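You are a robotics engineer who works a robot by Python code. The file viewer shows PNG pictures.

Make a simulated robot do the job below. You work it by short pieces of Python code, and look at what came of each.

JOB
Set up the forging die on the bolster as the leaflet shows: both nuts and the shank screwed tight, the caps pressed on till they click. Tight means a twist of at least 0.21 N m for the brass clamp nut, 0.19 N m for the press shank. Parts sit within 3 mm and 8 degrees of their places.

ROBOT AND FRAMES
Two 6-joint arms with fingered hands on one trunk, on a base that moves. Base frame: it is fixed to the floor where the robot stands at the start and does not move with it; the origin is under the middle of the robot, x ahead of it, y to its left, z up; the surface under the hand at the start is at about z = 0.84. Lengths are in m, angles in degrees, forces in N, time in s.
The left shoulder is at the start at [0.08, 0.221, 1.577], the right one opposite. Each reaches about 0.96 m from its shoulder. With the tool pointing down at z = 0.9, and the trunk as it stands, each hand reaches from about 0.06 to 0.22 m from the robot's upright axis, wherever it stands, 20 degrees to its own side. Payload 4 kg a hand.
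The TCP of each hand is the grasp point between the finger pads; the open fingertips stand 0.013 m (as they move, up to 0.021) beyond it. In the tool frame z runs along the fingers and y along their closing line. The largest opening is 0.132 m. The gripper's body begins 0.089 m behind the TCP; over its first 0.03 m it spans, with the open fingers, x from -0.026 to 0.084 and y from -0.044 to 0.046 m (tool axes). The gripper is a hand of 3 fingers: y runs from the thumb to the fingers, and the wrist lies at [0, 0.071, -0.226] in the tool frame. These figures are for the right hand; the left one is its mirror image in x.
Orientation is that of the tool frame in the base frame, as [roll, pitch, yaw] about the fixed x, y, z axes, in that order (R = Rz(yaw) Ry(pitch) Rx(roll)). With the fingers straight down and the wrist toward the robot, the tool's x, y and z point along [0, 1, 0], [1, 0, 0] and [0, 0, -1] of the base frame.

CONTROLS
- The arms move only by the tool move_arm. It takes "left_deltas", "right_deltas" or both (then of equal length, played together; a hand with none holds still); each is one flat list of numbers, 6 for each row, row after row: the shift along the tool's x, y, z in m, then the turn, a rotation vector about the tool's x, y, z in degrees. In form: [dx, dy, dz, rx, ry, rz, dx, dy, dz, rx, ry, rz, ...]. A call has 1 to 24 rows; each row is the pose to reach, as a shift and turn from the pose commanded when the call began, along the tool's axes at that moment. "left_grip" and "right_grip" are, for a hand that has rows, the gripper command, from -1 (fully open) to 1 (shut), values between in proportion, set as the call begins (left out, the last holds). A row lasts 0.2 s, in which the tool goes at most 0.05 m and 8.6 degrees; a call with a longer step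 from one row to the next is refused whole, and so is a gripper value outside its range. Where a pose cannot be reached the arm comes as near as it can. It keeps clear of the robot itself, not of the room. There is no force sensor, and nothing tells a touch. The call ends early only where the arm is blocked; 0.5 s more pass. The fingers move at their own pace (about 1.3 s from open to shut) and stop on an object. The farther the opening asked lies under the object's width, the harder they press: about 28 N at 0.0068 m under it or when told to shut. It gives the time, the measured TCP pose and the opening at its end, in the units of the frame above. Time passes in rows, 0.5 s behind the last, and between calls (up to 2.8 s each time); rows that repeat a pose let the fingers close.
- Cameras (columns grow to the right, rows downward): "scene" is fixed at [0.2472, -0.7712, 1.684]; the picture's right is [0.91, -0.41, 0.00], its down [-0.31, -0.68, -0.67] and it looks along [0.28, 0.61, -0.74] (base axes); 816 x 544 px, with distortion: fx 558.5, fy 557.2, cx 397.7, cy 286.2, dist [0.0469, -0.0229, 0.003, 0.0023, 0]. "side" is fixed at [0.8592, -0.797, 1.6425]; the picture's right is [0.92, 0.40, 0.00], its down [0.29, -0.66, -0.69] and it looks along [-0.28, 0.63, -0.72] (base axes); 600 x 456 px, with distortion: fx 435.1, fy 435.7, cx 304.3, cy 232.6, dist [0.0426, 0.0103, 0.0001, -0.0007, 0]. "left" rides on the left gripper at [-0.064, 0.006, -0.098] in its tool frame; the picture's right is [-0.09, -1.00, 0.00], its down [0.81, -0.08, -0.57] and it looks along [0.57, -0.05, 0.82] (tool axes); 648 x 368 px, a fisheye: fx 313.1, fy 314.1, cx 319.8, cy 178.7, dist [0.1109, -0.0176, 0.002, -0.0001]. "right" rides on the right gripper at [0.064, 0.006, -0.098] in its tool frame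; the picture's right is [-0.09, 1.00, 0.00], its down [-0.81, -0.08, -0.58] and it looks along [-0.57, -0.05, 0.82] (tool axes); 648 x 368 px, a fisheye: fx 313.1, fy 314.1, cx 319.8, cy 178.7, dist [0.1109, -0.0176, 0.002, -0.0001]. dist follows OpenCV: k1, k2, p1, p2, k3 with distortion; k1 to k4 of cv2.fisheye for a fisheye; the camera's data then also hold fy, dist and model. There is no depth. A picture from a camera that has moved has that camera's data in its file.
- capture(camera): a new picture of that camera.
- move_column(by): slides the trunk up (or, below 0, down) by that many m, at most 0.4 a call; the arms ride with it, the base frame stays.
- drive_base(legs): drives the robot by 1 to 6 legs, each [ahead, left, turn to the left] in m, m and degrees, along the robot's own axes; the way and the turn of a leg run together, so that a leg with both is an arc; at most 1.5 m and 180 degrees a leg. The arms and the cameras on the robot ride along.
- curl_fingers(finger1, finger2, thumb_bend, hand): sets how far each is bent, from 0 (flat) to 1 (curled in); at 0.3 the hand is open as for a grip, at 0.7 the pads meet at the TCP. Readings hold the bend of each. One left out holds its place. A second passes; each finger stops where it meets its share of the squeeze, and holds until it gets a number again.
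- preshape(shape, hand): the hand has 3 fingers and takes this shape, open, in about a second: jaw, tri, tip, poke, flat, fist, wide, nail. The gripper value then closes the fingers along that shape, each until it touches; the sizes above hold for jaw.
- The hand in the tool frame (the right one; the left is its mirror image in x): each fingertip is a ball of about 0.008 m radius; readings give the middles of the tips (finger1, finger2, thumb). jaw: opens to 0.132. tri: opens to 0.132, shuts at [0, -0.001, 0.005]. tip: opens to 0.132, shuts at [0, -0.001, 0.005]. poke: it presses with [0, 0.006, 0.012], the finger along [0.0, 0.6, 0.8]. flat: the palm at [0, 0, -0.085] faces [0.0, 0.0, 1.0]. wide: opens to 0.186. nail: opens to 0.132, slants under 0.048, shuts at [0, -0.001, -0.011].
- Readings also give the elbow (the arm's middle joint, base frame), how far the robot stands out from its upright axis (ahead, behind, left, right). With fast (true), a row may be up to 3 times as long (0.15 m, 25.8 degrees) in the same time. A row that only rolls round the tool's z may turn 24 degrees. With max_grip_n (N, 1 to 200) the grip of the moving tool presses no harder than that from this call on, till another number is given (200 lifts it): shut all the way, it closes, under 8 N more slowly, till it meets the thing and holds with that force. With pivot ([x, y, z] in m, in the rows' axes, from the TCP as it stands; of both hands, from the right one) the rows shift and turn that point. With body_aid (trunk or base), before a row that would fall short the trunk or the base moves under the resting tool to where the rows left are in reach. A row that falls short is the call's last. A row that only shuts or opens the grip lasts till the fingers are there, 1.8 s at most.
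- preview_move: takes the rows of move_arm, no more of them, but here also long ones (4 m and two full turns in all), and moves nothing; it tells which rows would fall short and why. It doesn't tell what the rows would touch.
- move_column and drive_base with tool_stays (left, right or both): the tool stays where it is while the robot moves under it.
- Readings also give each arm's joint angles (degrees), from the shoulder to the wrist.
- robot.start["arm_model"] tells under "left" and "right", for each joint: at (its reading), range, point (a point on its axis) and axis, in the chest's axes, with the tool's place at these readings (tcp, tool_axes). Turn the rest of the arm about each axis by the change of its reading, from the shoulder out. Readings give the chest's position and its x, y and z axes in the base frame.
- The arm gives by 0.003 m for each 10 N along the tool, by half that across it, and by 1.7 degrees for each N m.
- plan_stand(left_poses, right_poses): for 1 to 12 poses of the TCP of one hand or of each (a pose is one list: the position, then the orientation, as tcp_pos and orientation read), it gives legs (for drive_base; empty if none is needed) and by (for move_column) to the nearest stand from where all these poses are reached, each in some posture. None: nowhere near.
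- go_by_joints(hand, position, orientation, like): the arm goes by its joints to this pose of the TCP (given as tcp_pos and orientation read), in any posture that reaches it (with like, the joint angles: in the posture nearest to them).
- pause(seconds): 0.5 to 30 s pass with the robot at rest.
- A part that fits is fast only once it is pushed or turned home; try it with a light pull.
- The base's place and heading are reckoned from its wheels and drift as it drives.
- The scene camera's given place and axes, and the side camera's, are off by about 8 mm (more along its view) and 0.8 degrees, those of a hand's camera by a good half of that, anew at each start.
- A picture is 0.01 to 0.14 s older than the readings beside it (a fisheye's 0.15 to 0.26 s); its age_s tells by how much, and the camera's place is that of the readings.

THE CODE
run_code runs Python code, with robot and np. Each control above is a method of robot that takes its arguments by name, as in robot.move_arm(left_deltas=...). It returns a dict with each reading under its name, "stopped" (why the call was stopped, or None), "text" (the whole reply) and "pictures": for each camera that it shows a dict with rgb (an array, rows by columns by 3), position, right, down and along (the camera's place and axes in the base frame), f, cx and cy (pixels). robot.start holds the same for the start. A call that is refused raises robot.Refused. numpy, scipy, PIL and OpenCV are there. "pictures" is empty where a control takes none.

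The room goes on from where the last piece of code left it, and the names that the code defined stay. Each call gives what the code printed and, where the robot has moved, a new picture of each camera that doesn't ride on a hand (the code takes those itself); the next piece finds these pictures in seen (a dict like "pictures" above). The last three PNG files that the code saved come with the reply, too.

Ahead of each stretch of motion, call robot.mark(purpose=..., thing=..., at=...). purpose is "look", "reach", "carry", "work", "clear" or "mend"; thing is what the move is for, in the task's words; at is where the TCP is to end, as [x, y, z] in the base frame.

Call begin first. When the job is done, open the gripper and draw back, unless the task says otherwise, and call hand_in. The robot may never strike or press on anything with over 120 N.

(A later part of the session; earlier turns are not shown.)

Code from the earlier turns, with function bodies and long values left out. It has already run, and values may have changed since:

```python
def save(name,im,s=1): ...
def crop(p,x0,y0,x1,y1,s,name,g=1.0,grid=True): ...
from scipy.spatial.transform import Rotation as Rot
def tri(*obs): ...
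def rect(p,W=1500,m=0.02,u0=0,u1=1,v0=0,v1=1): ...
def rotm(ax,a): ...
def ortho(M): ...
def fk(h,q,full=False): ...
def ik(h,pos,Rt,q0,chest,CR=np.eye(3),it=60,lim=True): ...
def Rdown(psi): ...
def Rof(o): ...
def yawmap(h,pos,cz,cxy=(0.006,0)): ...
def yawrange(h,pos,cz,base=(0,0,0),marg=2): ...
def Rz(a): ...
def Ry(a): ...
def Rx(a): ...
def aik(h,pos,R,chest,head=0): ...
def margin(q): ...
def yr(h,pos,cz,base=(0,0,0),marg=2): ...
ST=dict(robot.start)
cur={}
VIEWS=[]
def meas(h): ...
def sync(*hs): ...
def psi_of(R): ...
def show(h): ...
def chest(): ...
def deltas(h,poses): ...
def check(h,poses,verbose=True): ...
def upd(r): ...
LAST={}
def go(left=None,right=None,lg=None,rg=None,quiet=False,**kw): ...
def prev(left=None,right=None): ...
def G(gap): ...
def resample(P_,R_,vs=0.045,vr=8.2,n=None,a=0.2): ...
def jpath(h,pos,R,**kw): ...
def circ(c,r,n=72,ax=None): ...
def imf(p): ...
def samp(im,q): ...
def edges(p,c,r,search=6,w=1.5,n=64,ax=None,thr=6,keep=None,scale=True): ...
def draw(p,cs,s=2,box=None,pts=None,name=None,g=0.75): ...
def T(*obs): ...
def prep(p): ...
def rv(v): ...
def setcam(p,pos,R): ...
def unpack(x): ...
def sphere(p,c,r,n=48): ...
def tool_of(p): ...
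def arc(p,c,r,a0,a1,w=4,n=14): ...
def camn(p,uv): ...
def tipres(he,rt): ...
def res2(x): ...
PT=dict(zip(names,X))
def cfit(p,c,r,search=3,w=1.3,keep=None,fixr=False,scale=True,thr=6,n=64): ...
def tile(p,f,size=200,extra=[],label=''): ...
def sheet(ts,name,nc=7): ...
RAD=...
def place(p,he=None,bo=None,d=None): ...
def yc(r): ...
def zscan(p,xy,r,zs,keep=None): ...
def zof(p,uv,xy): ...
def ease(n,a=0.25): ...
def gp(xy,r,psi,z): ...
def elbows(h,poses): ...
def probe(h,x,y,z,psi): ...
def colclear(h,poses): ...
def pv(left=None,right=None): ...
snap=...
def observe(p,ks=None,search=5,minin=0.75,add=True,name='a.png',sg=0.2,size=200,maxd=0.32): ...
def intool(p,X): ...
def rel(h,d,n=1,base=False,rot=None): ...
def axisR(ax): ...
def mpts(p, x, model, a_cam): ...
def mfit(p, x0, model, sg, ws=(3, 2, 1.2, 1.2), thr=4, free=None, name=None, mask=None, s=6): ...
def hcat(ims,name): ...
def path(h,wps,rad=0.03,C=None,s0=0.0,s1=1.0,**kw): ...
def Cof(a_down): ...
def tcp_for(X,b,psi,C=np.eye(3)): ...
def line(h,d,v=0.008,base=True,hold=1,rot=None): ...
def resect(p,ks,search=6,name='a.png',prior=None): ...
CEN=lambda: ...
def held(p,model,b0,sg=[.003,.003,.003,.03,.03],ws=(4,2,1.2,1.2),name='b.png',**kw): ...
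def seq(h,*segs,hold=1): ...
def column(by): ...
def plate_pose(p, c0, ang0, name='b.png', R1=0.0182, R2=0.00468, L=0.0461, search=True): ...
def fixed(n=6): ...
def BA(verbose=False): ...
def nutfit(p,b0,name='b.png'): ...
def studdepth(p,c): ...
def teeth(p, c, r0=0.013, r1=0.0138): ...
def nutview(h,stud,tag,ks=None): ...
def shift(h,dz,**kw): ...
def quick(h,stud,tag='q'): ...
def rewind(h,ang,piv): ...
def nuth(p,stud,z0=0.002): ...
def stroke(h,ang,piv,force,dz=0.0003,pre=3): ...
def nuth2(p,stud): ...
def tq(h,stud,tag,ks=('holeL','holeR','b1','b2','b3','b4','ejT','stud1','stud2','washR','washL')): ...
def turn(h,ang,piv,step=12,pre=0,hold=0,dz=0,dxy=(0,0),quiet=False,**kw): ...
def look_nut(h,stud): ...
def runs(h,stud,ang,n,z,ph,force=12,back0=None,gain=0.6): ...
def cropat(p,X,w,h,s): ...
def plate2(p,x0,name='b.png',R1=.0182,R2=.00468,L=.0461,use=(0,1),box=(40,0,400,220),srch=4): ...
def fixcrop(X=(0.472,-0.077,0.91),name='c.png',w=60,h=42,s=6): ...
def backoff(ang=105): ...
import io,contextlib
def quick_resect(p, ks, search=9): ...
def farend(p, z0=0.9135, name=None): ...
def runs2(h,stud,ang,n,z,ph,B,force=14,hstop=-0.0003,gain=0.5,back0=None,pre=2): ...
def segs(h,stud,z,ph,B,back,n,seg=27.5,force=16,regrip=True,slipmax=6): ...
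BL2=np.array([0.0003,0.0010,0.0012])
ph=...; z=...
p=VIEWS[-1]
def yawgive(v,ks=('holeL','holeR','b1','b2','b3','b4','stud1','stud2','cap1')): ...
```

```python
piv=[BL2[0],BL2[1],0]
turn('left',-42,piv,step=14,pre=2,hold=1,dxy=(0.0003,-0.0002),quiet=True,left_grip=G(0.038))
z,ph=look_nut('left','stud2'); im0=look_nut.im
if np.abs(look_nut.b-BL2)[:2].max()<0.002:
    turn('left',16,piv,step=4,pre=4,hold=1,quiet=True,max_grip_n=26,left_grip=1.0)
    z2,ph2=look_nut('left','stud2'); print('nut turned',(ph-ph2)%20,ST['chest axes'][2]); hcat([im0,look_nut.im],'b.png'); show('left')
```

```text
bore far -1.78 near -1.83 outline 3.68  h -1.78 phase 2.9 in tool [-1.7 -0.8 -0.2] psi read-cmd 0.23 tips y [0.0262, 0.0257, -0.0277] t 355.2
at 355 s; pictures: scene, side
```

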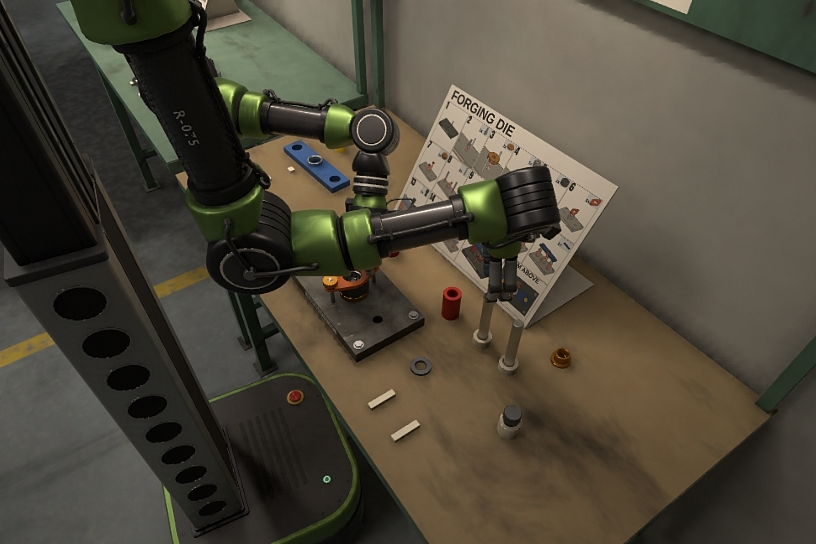

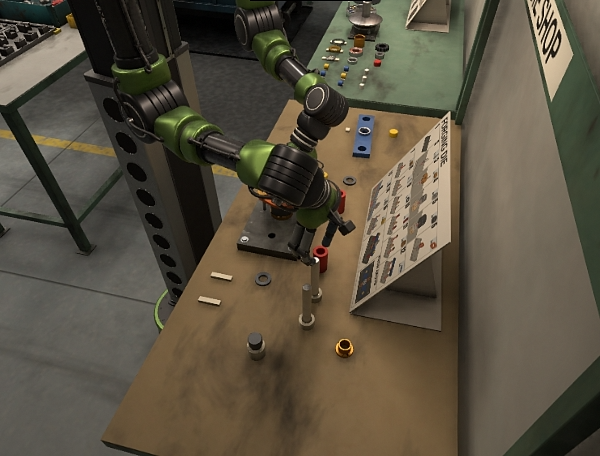

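```python
show('left')
d=[-0.0004,-0.0004,-0.0005]
ps=line('left',d,base=False,hold=3); go(left=ps,lg=1.0,max_grip_n=26,quiet=True)
z,ph=look_nut('left','stud2'); im0=look_nut.im; show('left')
turn('left',14,piv,step=3.5,pre=0,hold=1,quiet=True)
z2,ph2=look_nut('left','stud2'); print('nut turned',(ph-ph2+5)%20-5,ST['chest axes'][2]); hcat([im0,look_nut.im],'b.png'); show('left')
for v in VIEWS[-2:]: yawgive(v)
```

```text
left tcp [ 0.517  -0.0692  0.9281] ori [-179.8, -0.1, 145.2] psi 55.2 gap 0.0378 d_cmd [-0.2 -0.4 -0.5] q [-37.7, -0.9, 0.0, 89.5, 40.2, -87.0, 91.3] tips [[-0.0122, 0.0262, 0.0053], [0.0118, 0.0257, 0.0054], [-0.001, -0.0277, 0.0031]] bend [0.58, 0.59, 0.59]
   bore far -1.76 near -2.14 outline -0.93  h -2.14 phase 3.8 in tool [-0.4 -0.3  1.4] psi read-cmd 0.05 tips y [0.0153, 0.0152, -0.0192] t 356.8
left tcp [ 0.5156 -0.069   0.9287] ori [-179.9, 0.0, 145.1] psi 55.1 gap 0.0211 d_cmd [-1.7  0.4 -0.4] q [-37.9, -0.9, 0.0, 89.5, 40.1, -87.0, 91.2] tips [[-0.0119, 0.0153, 0.0051], [0.0119, 0.0152, 0.0054], [-0.0007, -0.0192, 0.003]] bend [0.66, 0.66, 0.62]
   bore far -1.70 near -2.17 outline -1.66  h -2.17 phase 0.1 in tool [-1.1 -0.1  1.2] psi read-cmd 0.17 tips y [0.0153, 0.0141, -0.0192] t 358.1
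nut turned 3.7019955445131103 [0.0014, -0.0006, 1.0]
left tcp [ 0.5151 -0.0689  0.9288] ori [179.9, -0.2, 131.2] psi 41.2 gap 0.0209 d_cmd [-1.9  0.4 -0.3] q [-38.2, 1.9, 0.0, 86.4, 39.3, -95.5, 80.8] tips [[-0.0119, 0.0153, 0.0051], [0.0119, 0.0141, 0.0053], [-0.0007, -0.0192, 0.003]] bend [0.66, 0.67, 0.63]
113 psi 55 true-cmd rot [ 0.05  0.01 -0.03] read [-0.07  0.03  0.05] pos [-1.1  0.9 -1. ] ['holeL', 'holeR', 'b1', 'stud1', 'stud2']
114 psi 41 true-cmd rot [0.26 0.   1.91] read [0.17 0.08 0.17] pos [-1.3  1.2 -1.2] ['holeL', 'holeR', 'b1', 'stud2']
at 358 s; pictures: scene, side, b.png
```

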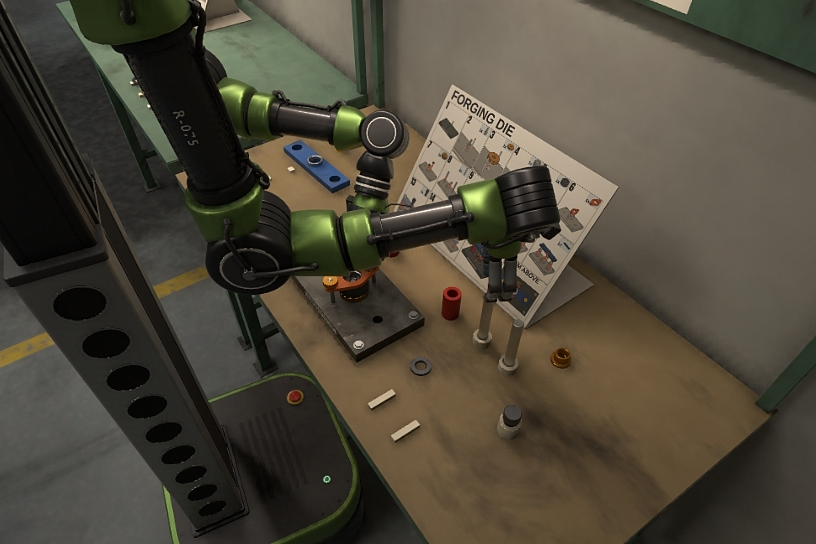

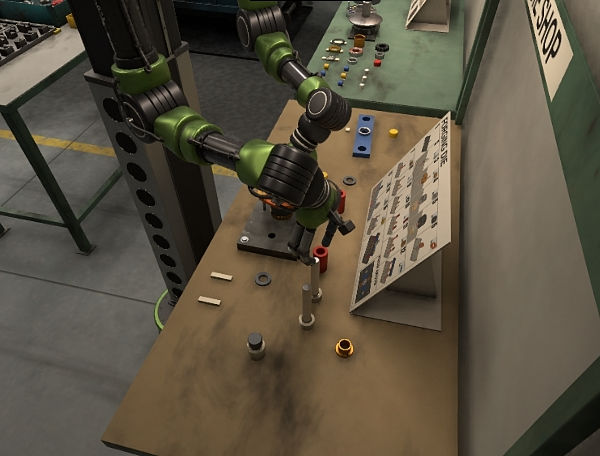

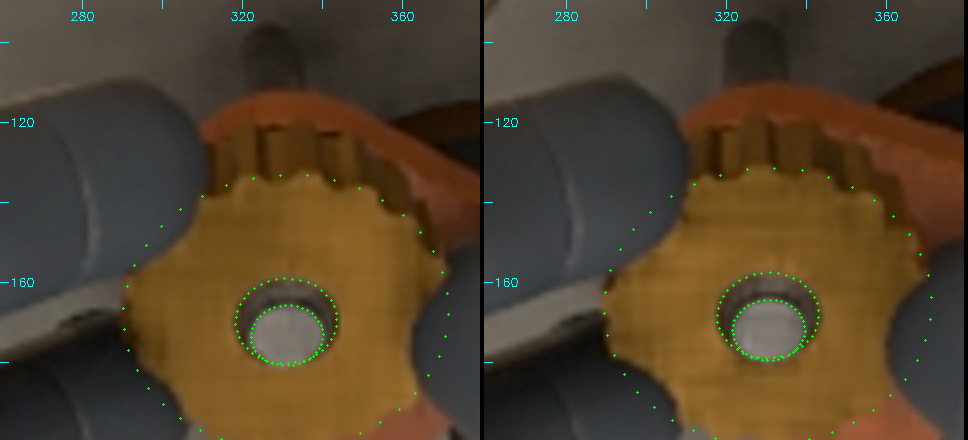

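```python
upd(robot.pause(seconds=0.5)); z3,ph3=look_nut('left','stud2'); yawgive(VIEWS[-1]); show('left')
r=robot.capture(camera='left')['pictures']['left']; print({k:v for k,v in r.items() if k!='rgb'})
```

```text
bore far -1.77 near -2.15 outline -1.70  h -2.15 phase 1.8 in tool [-1.1 -0.1  1.1] psi read-cmd 0.07 tips y [0.0153, 0.0141, -0.0192] t 358.6
115 psi 41 true-cmd rot [0.31 0.12 0.08] read [0.18 0.09 0.07] pos [-1.2  1.2 -1.2] ['holeL', 'holeR', 'b1', 'b3', 'stud2']
left tcp [ 0.5151 -0.0689  0.9287] ori [179.9, -0.2, 131.1] psi 41.1 gap 0.0209 d_cmd [-1.9  0.4 -0.4] q [-38.2, 1.9, 0.0, 86.4, 39.2, -95.6, 80.8] tips [[-0.0119, 0.0153, 0.0051], [0.0119, 0.0141, 0.0053], [-0.0007, -0.0192, 0.003]] bend [0.66, 0.67, 0.63]
{'position': array([ 0.5637, -0.1141,  1.0272]), 'right': array([-0.6904, -0.7234, -0.0004]), 'down': array([-0.5904,  0.5632,  0.5782]), 'along': array([-0.418 ,  0.3994, -0.816 ]), 'f': 313.1, 'cx': 319.8, 'cy': 178.7, 'fy': 314.1, 'dist': array([ 0.1109, -0.0176,  0.002 , -0.0001]), 'model': 'fisheye', 'age_s': 0.222}
at 359 s; pictures: scene, side
```

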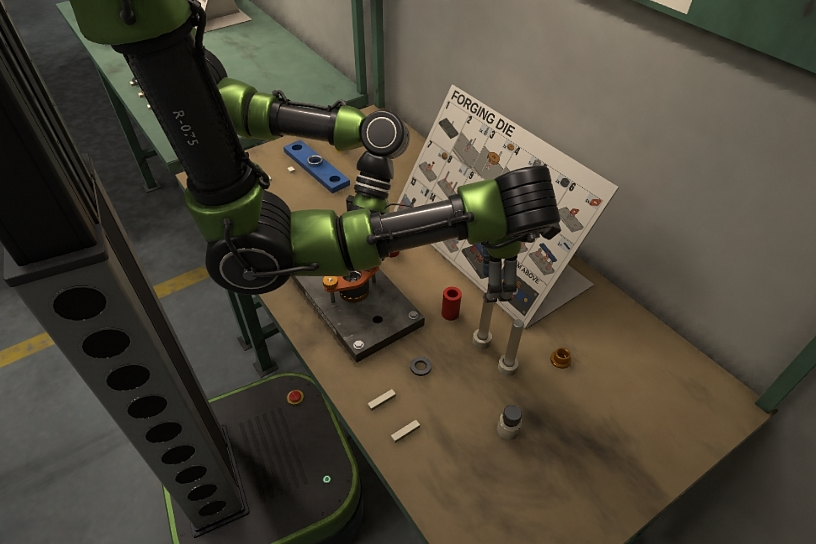

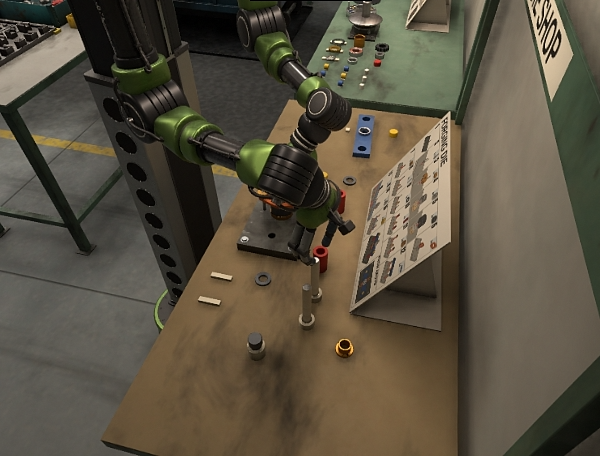

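```python
turn('left',24,piv,step=12,pre=0,hold=1,quiet=True,max_grip_n=28,left_grip=1.0)
z2,ph2=look_nut('left','stud2'); e=yawgive(VIEWS[-1]); v=VIEWS[-1]
with contextlib.redirect_stdout(io.StringIO()): zz,c0=nuth2(v,'stud2')
ph4=teeth(v,c0+[0,0,zz])[1]
print('phase (resected)',ph4,'before',ph3,ST['chest axes'][2]); save('b.png',look_nut.im); show('left')
```

```text
bore far -1.77 near -2.13 outline -1.59  h -2.13 phase 19.3 in tool [-3.9 -0.2  1.3] psi read-cmd 0.37 tips y [0.0172, 0.0098, -0.0181] t 359.5
116 psi 17 true-cmd rot [0.09 0.15 2.97] read [0.04 0.2  0.37] pos [-1.1  3.9 -0.9] ['holeL', 'stud1', 'stud2']
phase (resected) 1.9676700290282905 before 1.8036388789832105 [0.0015, 0.0005, 1.0]
left tcp [ 0.5157 -0.0657  0.9287] ori [-179.8, -0.1, 107.3] psi 17.3 gap 0.0202 d_cmd [-1.   3.3 -0.4] q [-39.4, 5.9, 0.0, 81.6, 34.7, -108.7, 62.0] tips [[-0.0116, 0.0172, 0.0044], [0.0124, 0.0098, 0.0034], [0.0, -0.0181, 0.0023]] bend [0.65, 0.7, 0.63]
at 359 s; pictures: scene, side, b.png
```

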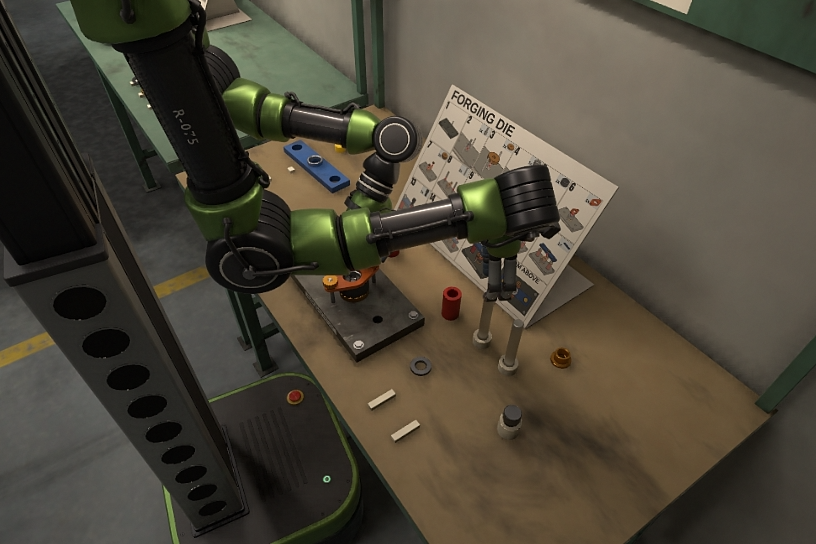

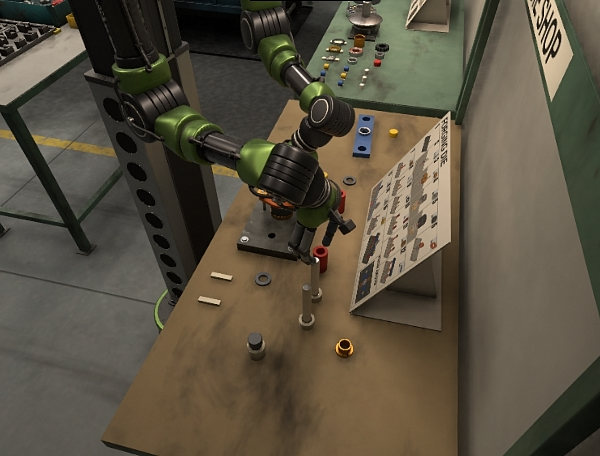

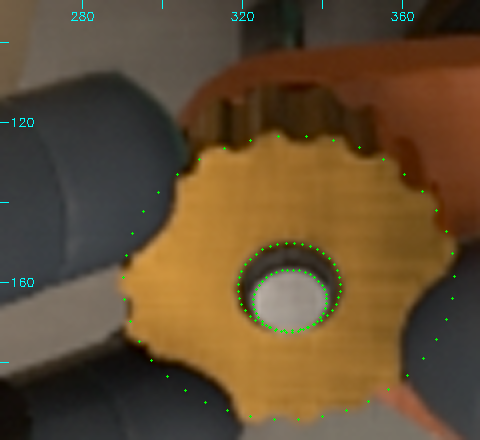

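```python
p0=cur['left'][0]; BL2=np.array([0.0003,0.0008,0.0012])
t1=np.array(tcp_for([*PT['stud1'][:2],0.9277],BL2,95)); t1[:3]+=[0.0007,0.0003,0.0003]
ps=rel('left',[0,0,0],2)+path('left',[(p0[0],p0[1],0.955,30),(t1[0],t1[1],0.955,90),tuple(t1)],rad=[0.02,0.02],a=0.2); ps+=[ps[-1]]*2
print(np.round([[*q,psi_of(R)] for q,R in ps],4))
if pv(ps):
    robot.mark(purpose='reach',thing='first brass clamp nut',at=[float(v) for v in t1[:3]])
    go(left=ps,lg=G(0.042))
    z,ph=look_nut('left','stud1'); save('b.png',look_nut.im); crop(VIEWS[-1],0,0,648,368,2,'a.png',grid=False)
```

```text
[[ 0.5167 -0.069   0.9291 17.    ]
 [ 0.5167 -0.069   0.9291 17.    ]
 [ 0.5167 -0.069   0.9371 21.0199]
 [ 0.5158 -0.0691  0.95   28.1443]
 [ 0.5077 -0.0705  0.955  36.0135]
 [ 0.4959 -0.0726  0.955  43.8827]
 [ 0.4842 -0.0747  0.955  51.7519]
 [ 0.4724 -0.0768  0.955  59.621 ]
 [ 0.4606 -0.0788  0.955  67.4902]
 [ 0.4488 -0.0809  0.955  75.3594]
 [ 0.4371 -0.083   0.955  83.2235]
 [ 0.4286 -0.0845  0.9509 89.6711]
 [ 0.4269 -0.0848  0.9364 93.5966]
 [ 0.4269 -0.0848  0.9292 95.    ]
 [ 0.4269 -0.0848  0.9292 95.    ]
 [ 0.4269 -0.0848  0.9292 95.    ]]
left rows 16 min margin 6.5 at 0 step 0.015 7.9 jump 10
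   column 0.170 elbow z 1.201
every row is in reach
left tcp [ 0.4267 -0.0833  0.93  ] ori [-180.0, 0.1, -175.0] psi 95.0 gap 0.0412 d_cmd [-0.2  1.5  0.8] q [-55.8, -14.9, 0.0, 103.1, 22.7, -54.0, 142.9] tips [[-0.0117, 0.0294, 0.0051], [0.0112, 0.029, 0.0047], [0.0004, -0.0298, 0.0038]] bend [0.57, 0.57, 0.58]
   bore far -1.93 near -2.31 outline -1.93  h -2.31 phase 17.8 in tool [ 0.2 -0.6  2.5] psi read-cmd -0.01 tips y [0.0294, 0.029, -0.0298] t 363.8
at 364 s; pictures: scene, side, b.png, a.png
```

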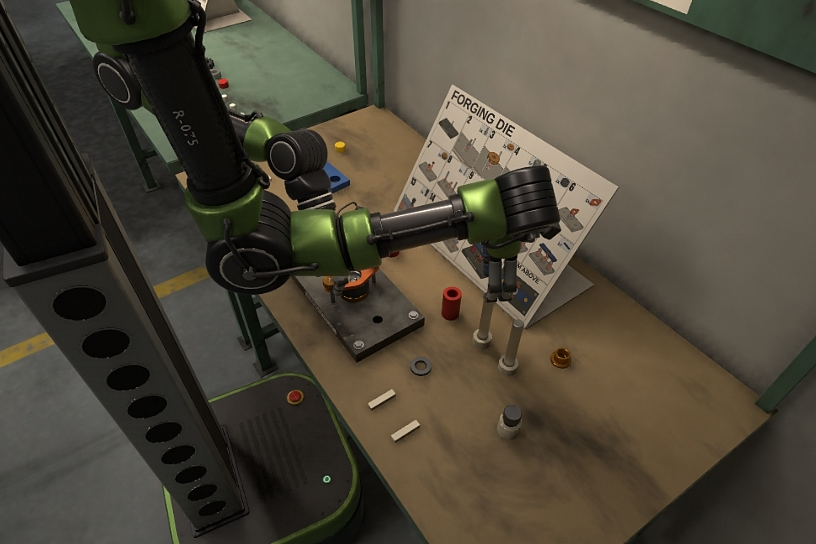

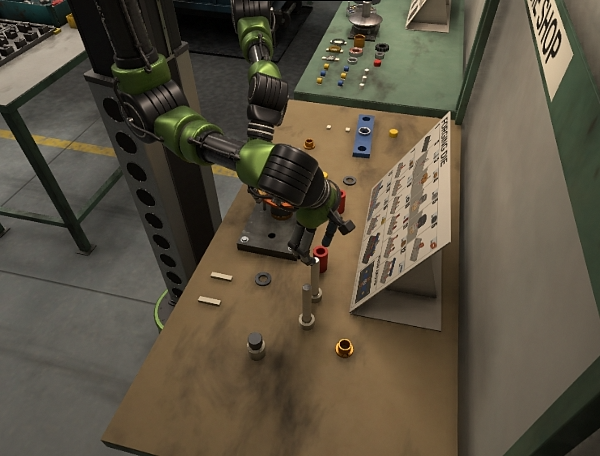

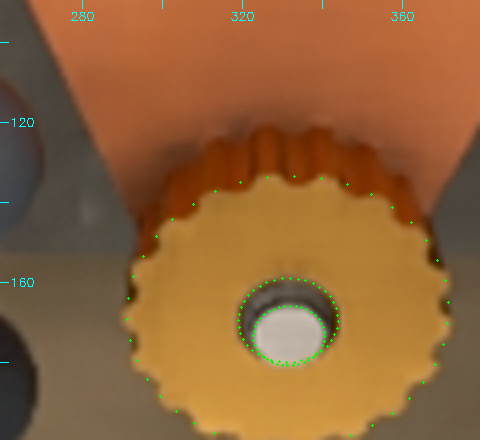

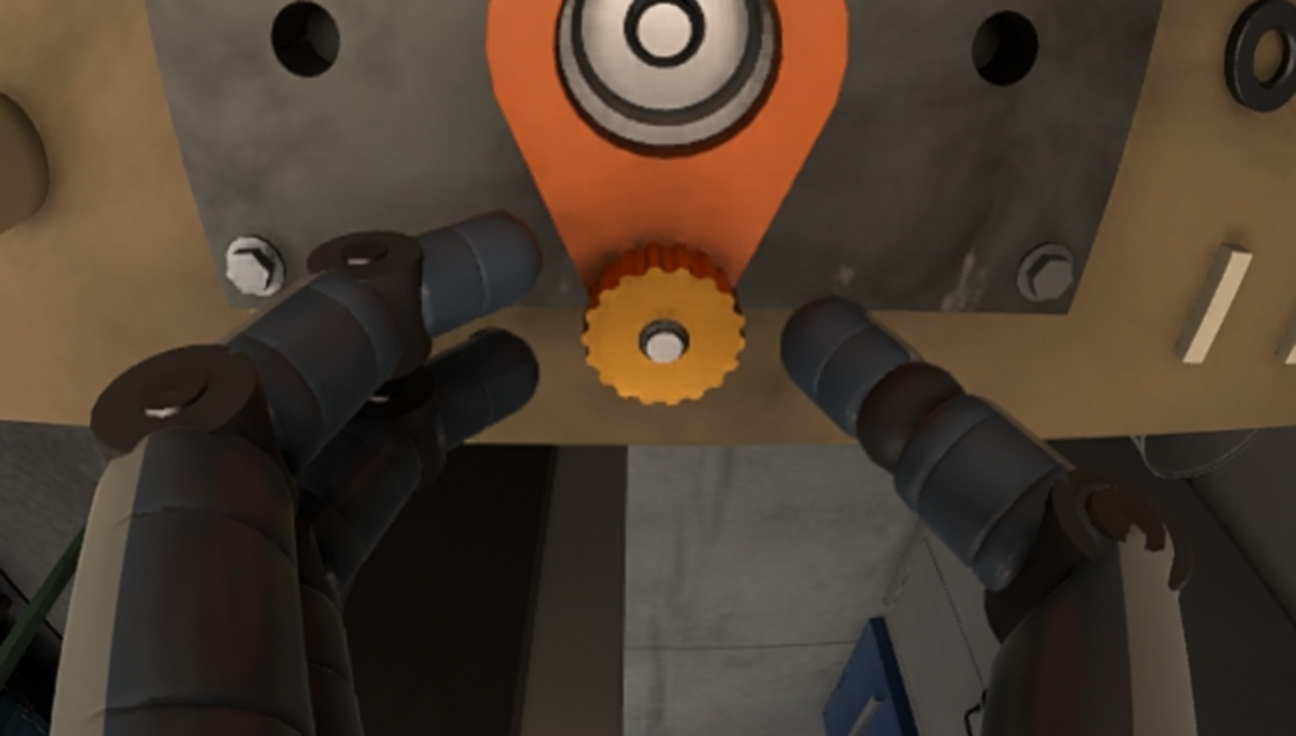

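```python
v=VIEWS[-1]; yawgive(v)
def rphase(v,stud):
    with contextlib.redirect_stdout(io.StringIO()): zz,c0=nuth2(v,stud)
    return teeth(v,c0+[0,0,zz])[1]
ph0=rphase(v,'stud1'); print(ph0)
robot.mark(purpose='work',thing='first brass clamp nut',at=[0.427,-0.085,0.928])
ps=line('left',[0.0,-0.0012,0.0012],base=False,hold=3); go(left=ps,lg=1.0,max_grip_n=28,quiet=True)
z,ph=look_nut('left','stud1'); im0=look_nut.im
turn('left',27,[0.0003,0.0008,0],step=13.5,pre=0,hold=1,quiet=True)
z2,ph2=look_nut('left','stud1'); v=VIEWS[-1]; yawgive(v); ph1=rphase(v,'stud1'); print('phase',ph0,ph1,ST['chest axes'][2]); hcat([im0,look_nut.im],'b.png'); show('left')
```

```text
117 psi 95 true-cmd rot [ 0.16 -0.35  0.02] read [-0.02 -0.12 -0.01] pos [-1.   1.1  0.6] ['holeR', 'b1', 'b3', 'stud1']
17.85077352608347
   bore far -2.00 near -2.44 outline -2.24  h -2.44 phase 17.6 in tool [0.1 0.4 1. ] psi read-cmd 0.01 tips y [0.017, 0.0176, -0.0163] t 365.2
   bore far -1.94 near -2.75 outline -2.11  h -2.75 phase 6.5 in tool [4.9 1.6 2.7] psi read-cmd 0.57 tips y [0.0133, 0.0195, -0.0169] t 366.3
119 psi 68 true-cmd rot [ 0.   -0.68  2.29] read [-0.39 -0.42  0.57] pos [ 1.9 -0.9 -0.5] ['holeL', 'b1', 'b4', 'stud1']
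phase 17.85077352608347 8.536511313178975 [0.0019, -0.0011, 1.0]
left tcp [ 0.429  -0.0876  0.9304] ori [-179.8, 0.5, 158.6] psi 68.6 gap 0.0189 d_cmd [ 2.4 -1.6  2.4] q [-51.4, -11.2, 0.0, 99.7, 36.3, -69.6, 112.6] tips [[-0.012, 0.0133, 0.0035], [0.0129, 0.0195, 0.0048], [0.0, -0.0169, 0.0023]] bend [0.68, 0.64, 0.64]
at 366 s; pictures: scene, side, b.png
```

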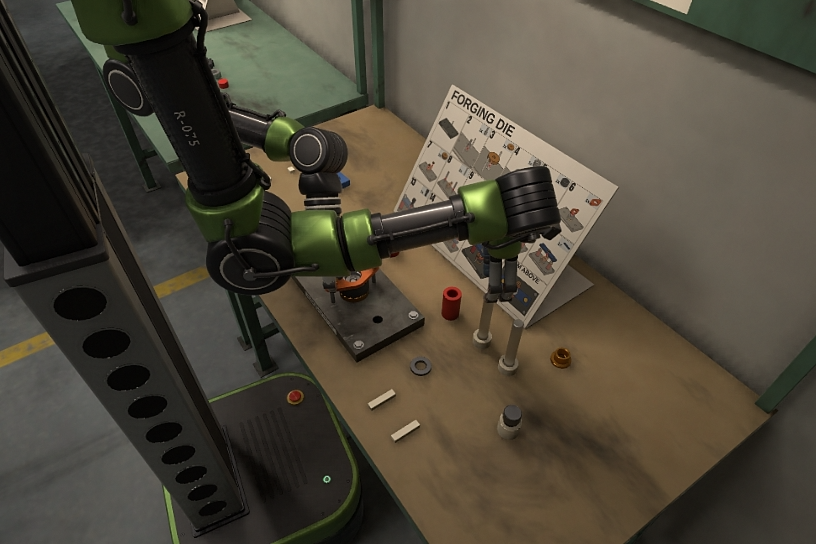

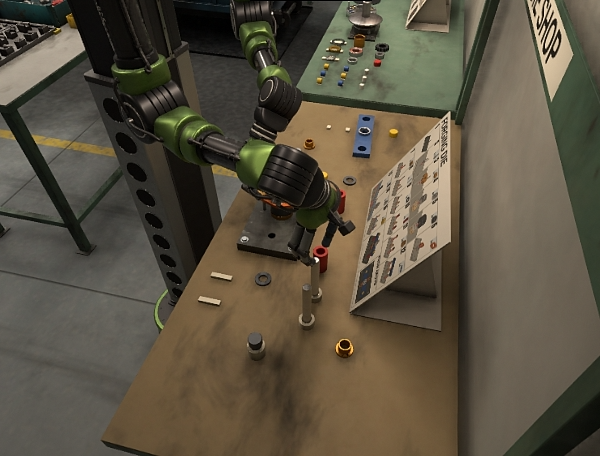

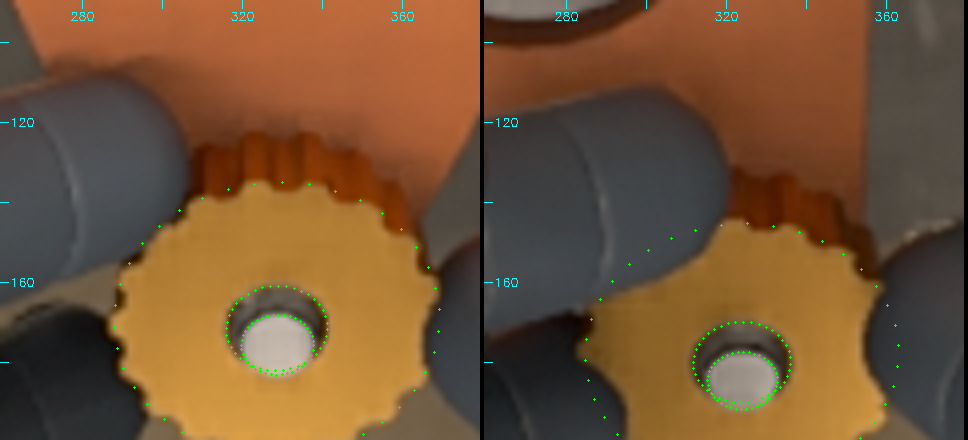

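```python
go(left=rel('left',[0,0,0],3),lg=G(0.036),quiet=True)
z,ph=look_nut('left','stud1'); v=VIEWS[-1]; yawgive(v); ph0=rphase(v,'stud1'); im0=look_nut.im; show('left')
if np.abs(look_nut.b-BL2)[:2].max()<0.003:
    turn('left',25,[0.0003,0.0008,0],step=12.5,pre=5,hold=1,quiet=True,left_grip=1.0,max_grip_n=28)
    z2,ph2=look_nut('left','stud1'); v=VIEWS[-1]; yawgive(v); ph1=rphase(v,'stud1'); print('phase',ph0,ph1,ST['chest axes'][2]); hcat([im0,look_nut.im],'b.png'); show('left')
```

```text
bore far -1.87 near -2.31 outline -1.93  h -2.31 phase 8.9 in tool [0.8 0.6 1.6] psi read-cmd -0.06 tips y [0.0264, 0.0257, -0.0276] t 367.8
120 psi 68 true-cmd rot [-0.05 -0.43 -0.16] read [-0.33 -0.14 -0.06] pos [-0.9  1.1 -0.2] ['holeL', 'b1', 'b4', 'stud1']
left tcp [ 0.427  -0.0865  0.9295] ori [-179.8, 0.3, 157.9] psi 67.9 gap 0.0359 d_cmd [ 0.4 -0.5  1.5] q [-51.2, -11.2, 0.0, 99.8, 36.7, -70.3, 112.0] tips [[-0.012, 0.0264, 0.0047], [0.0118, 0.0257, 0.0061], [0.0002, -0.0276, 0.0035]] bend [0.59, 0.59, 0.59]
   bore far -2.02 near -2.64 outline -2.29  h -2.64 phase 3.1 in tool [-0.9  1.   1.1] psi read-cmd 0.85 tips y [0.0178, 0.0153, -0.0182] t 370.4
121 psi 43 true-cmd rot [ 0.05 -0.02  2.86] read [-0.   -0.03  0.85] pos [-1.7  1.5  0.6] ['b4', 'stud1', 'cap1']
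phase 8.896706134721917 5.149252921939863 [0.001, -0.0005, 1.0]
left tcp [ 0.4237 -0.0847  0.9282] ori [-180.0, 0.0, 133.9] psi 43.9 gap 0.0205 d_cmd [-2.6  1.2  0.2] q [-50.0, -7.0, 0.0, 95.8, 39.9, -86.6, 92.1] tips [[-0.0109, 0.0178, 0.0055], [0.0117, 0.0153, 0.0048], [0.0005, -0.0182, 0.0031]] bend [0.65, 0.66, 0.63]
at 370 s; pictures: scene, side, b.png
```

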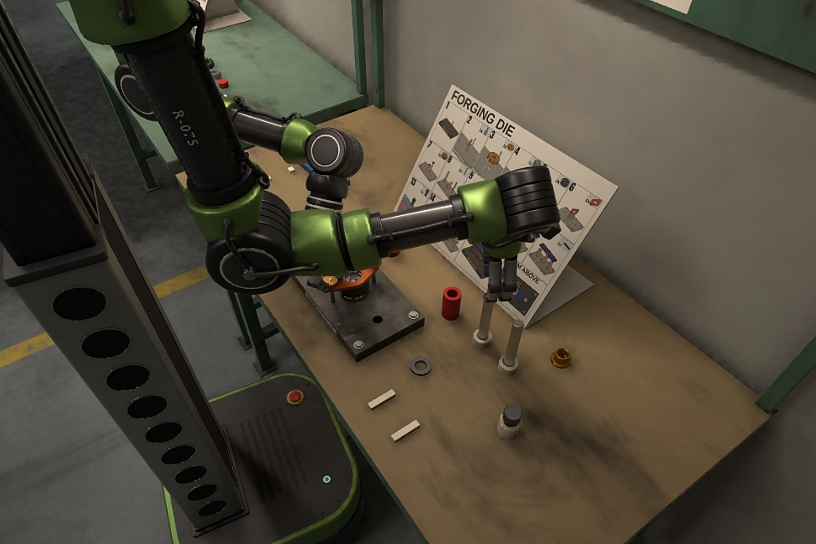

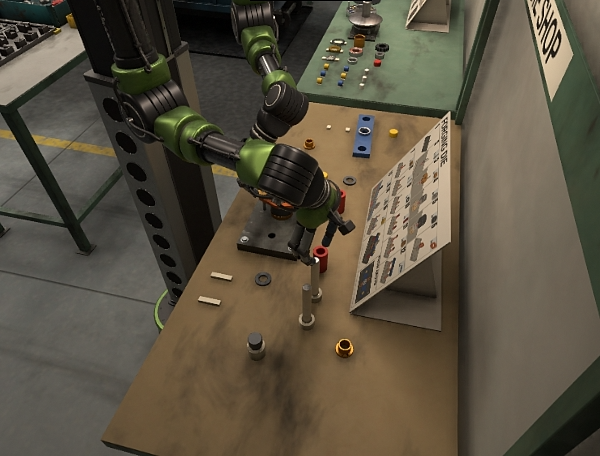

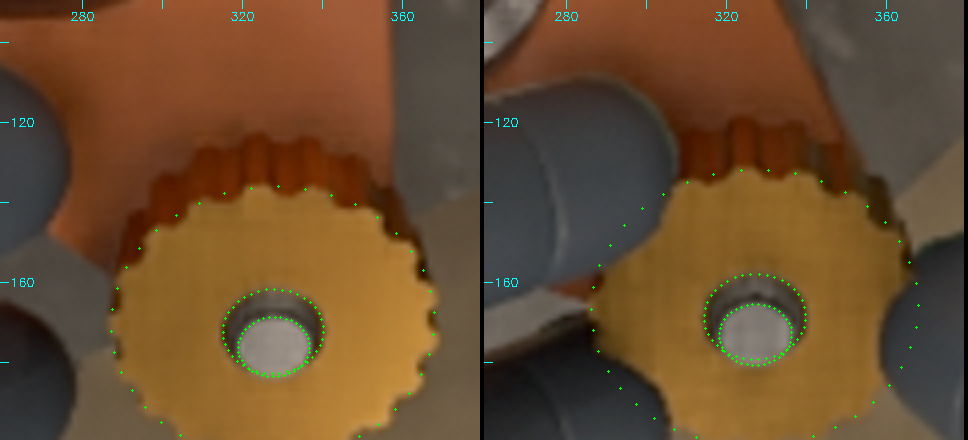

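```python
pr=snap('right','pil1hover2',n=6)
quick_resect(pr,['holeR','b1','b2','pil1','pil2','washR'],search=4)
for k in ('pil1','pil2'):
    f=cfit(pr,PT[k],0.0082,search=3); print(k,f['c'],f['r']*2,f['inl'],intool(pr,f['c']))
print(RAD)
im1=draw(pr,[(PT['pil1'],.0085),(np.r_[PT['pil1'][:2],0.858],.0087),(np.r_[PT['pil1'][:2],0.858],.017)],7,(280,25,370,150))
im2=draw(pr,[(PT['pil2'],.0085),(np.r_[PT['pil2'][:2],0.858],.0087),(np.r_[PT['pil2'][:2],0.858],.017)],7,(365,0,490,75))
hcat([im1,im2],'a.png')
```

```text
view 122 ['holeR', 'b1', 'b2', 'pil1', 'pil2'] res px 0.46 d [-0.06  0.09 -0.9   0.03 -0.01 -0.02] true-cmd [-0.02 -0.05  0.32]
pil1 [ 0.6455 -0.2706  0.9682] 0.01487190659892723 0.96875 [-0.      0.0022  0.0302]
pil2 [ 0.6571 -0.3396  0.9681] 0.014653031437363859 1.0 [0.0342 0.0632 0.0301]
{'disk': 0.0285, 'ring': 0.0288, 'die': 0.0198, 'punch': 0.0128, 'nutR': 0.004, 'nutL': 0.004, 'pil1': 0.0075, 'pil2': 0.0075, 'sprR': 0.0095, 'sprL': 0.0095, 'washR': 0.018, 'washL': 0.018, 'bushR': 0.0098, 'bushL': 0.0098, 'holeR': 0.00915, 'holeL': 0.00915, 'holeC': 0.0113, 'shank': 0.0114, 'ej': 0.0048, 'cap1': 0.0134, 'cap2': 0.0134, 'plh': 0.0134, 'orC': 0.0182, 'stud1': 0.003, 'stud2': 0.003, 'b1': 0.0093, 'b2': 0.0093, 'or1': 0.0048, 'or2': 0.0048, 'orP': 0.0182, 'b3': 0.0093, 'b4': 0.0093, 'ejT': 0.00477}
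at 370 s; pictures: a.png
```

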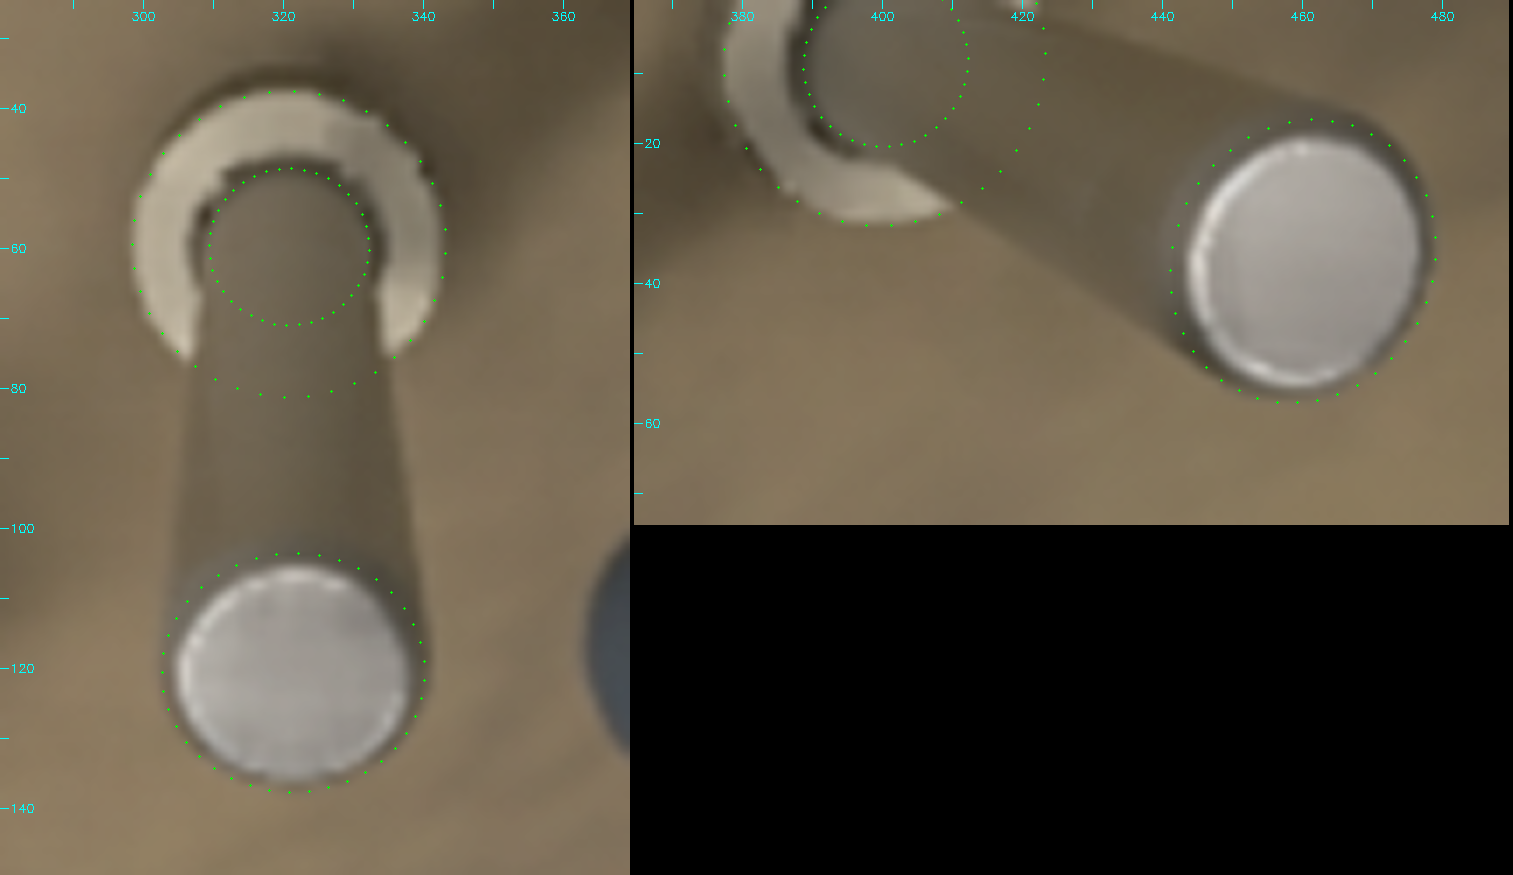

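```python
p0=cur['left'][0]; gw=gp(PT['washL'][:2],0.019,115,0.886)
pl_=rel('left',[0,0,0],2)+path('left',[(p0[0],p0[1],0.962,52),(0.54,0.08,0.962,100),(gw[0],gw[1],0.93,115),gw],rad=[0.025,0.08,0.03]); pl_+=[pl_[-1]]*2
pr_=line('right',[0,0.0002,0.040],v=0.009,base=False,hold=2); pr_=[cur['right']]*(len(pl_)-len(pr_))+pr_
if pv(pl_,pr_):
    robot.mark(purpose='reach',thing='first guide pillar',at=[float(v) for v in pr_[-1][0]])
    go(pl_,pr_,lg=G(0.054),rg=G(0.036))
    pr=snap('right','pil1at'); f=cfit(pr,PT['pil1'],0.0074,search=5); print(f['c'],f['r']*2,f['inl'],intool(pr,f['c']))
    draw(pr,[(f['c'],f['r'])],2,None,name='a.png')
    pl=snap('left','washLhover'); draw(pl,[(PT['washL'],.018)],2,None,name='b.png')
```

```text
left rows 16 min margin 27.3 at 0 step 0.041 8.0 jump 6
   column 0.142 elbow z 1.200
right rows 16 min margin 19.2 at 0 step 0.009 0.0 jump 1
   column 0.206 elbow z 1.202
every row is in reach
left tcp [0.5808 0.1411 0.8866] ori [-180.0, 0.0, -155.0] psi 115.0 gap 0.0533 d_cmd [-1.2 -0.4  0.6] q [-2.6, -12.3, 0.0, 93.6, 38.8, -65.8, 105.9] tips [[-0.0115, 0.0352, 0.0052], [0.012, 0.0353, 0.0048], [-0.0001, -0.0355, 0.0045]] bend [0.54, 0.54, 0.54]
right tcp [ 0.6475 -0.2693  0.9586] ori [179.9, 0.1, -19.8] psi 250.2 gap 0.0346 d_cmd [ 1.2 -0.6  0.6] q [17.2, -0.5, 0.0, 94.1, 39.9, -91.1, 94.3] tips [[0.0121, 0.026, 0.0058], [-0.0119, 0.0264, 0.006], [0.0003, -0.0267, 0.0035]] bend [0.59, 0.59, 0.59]
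[ 0.6447 -0.2711  0.9682] 0.015108319420657735 0.984375 [-0.0011  0.0023 -0.0093]
at 375 s; pictures: scene, side, a.png, b.png
```

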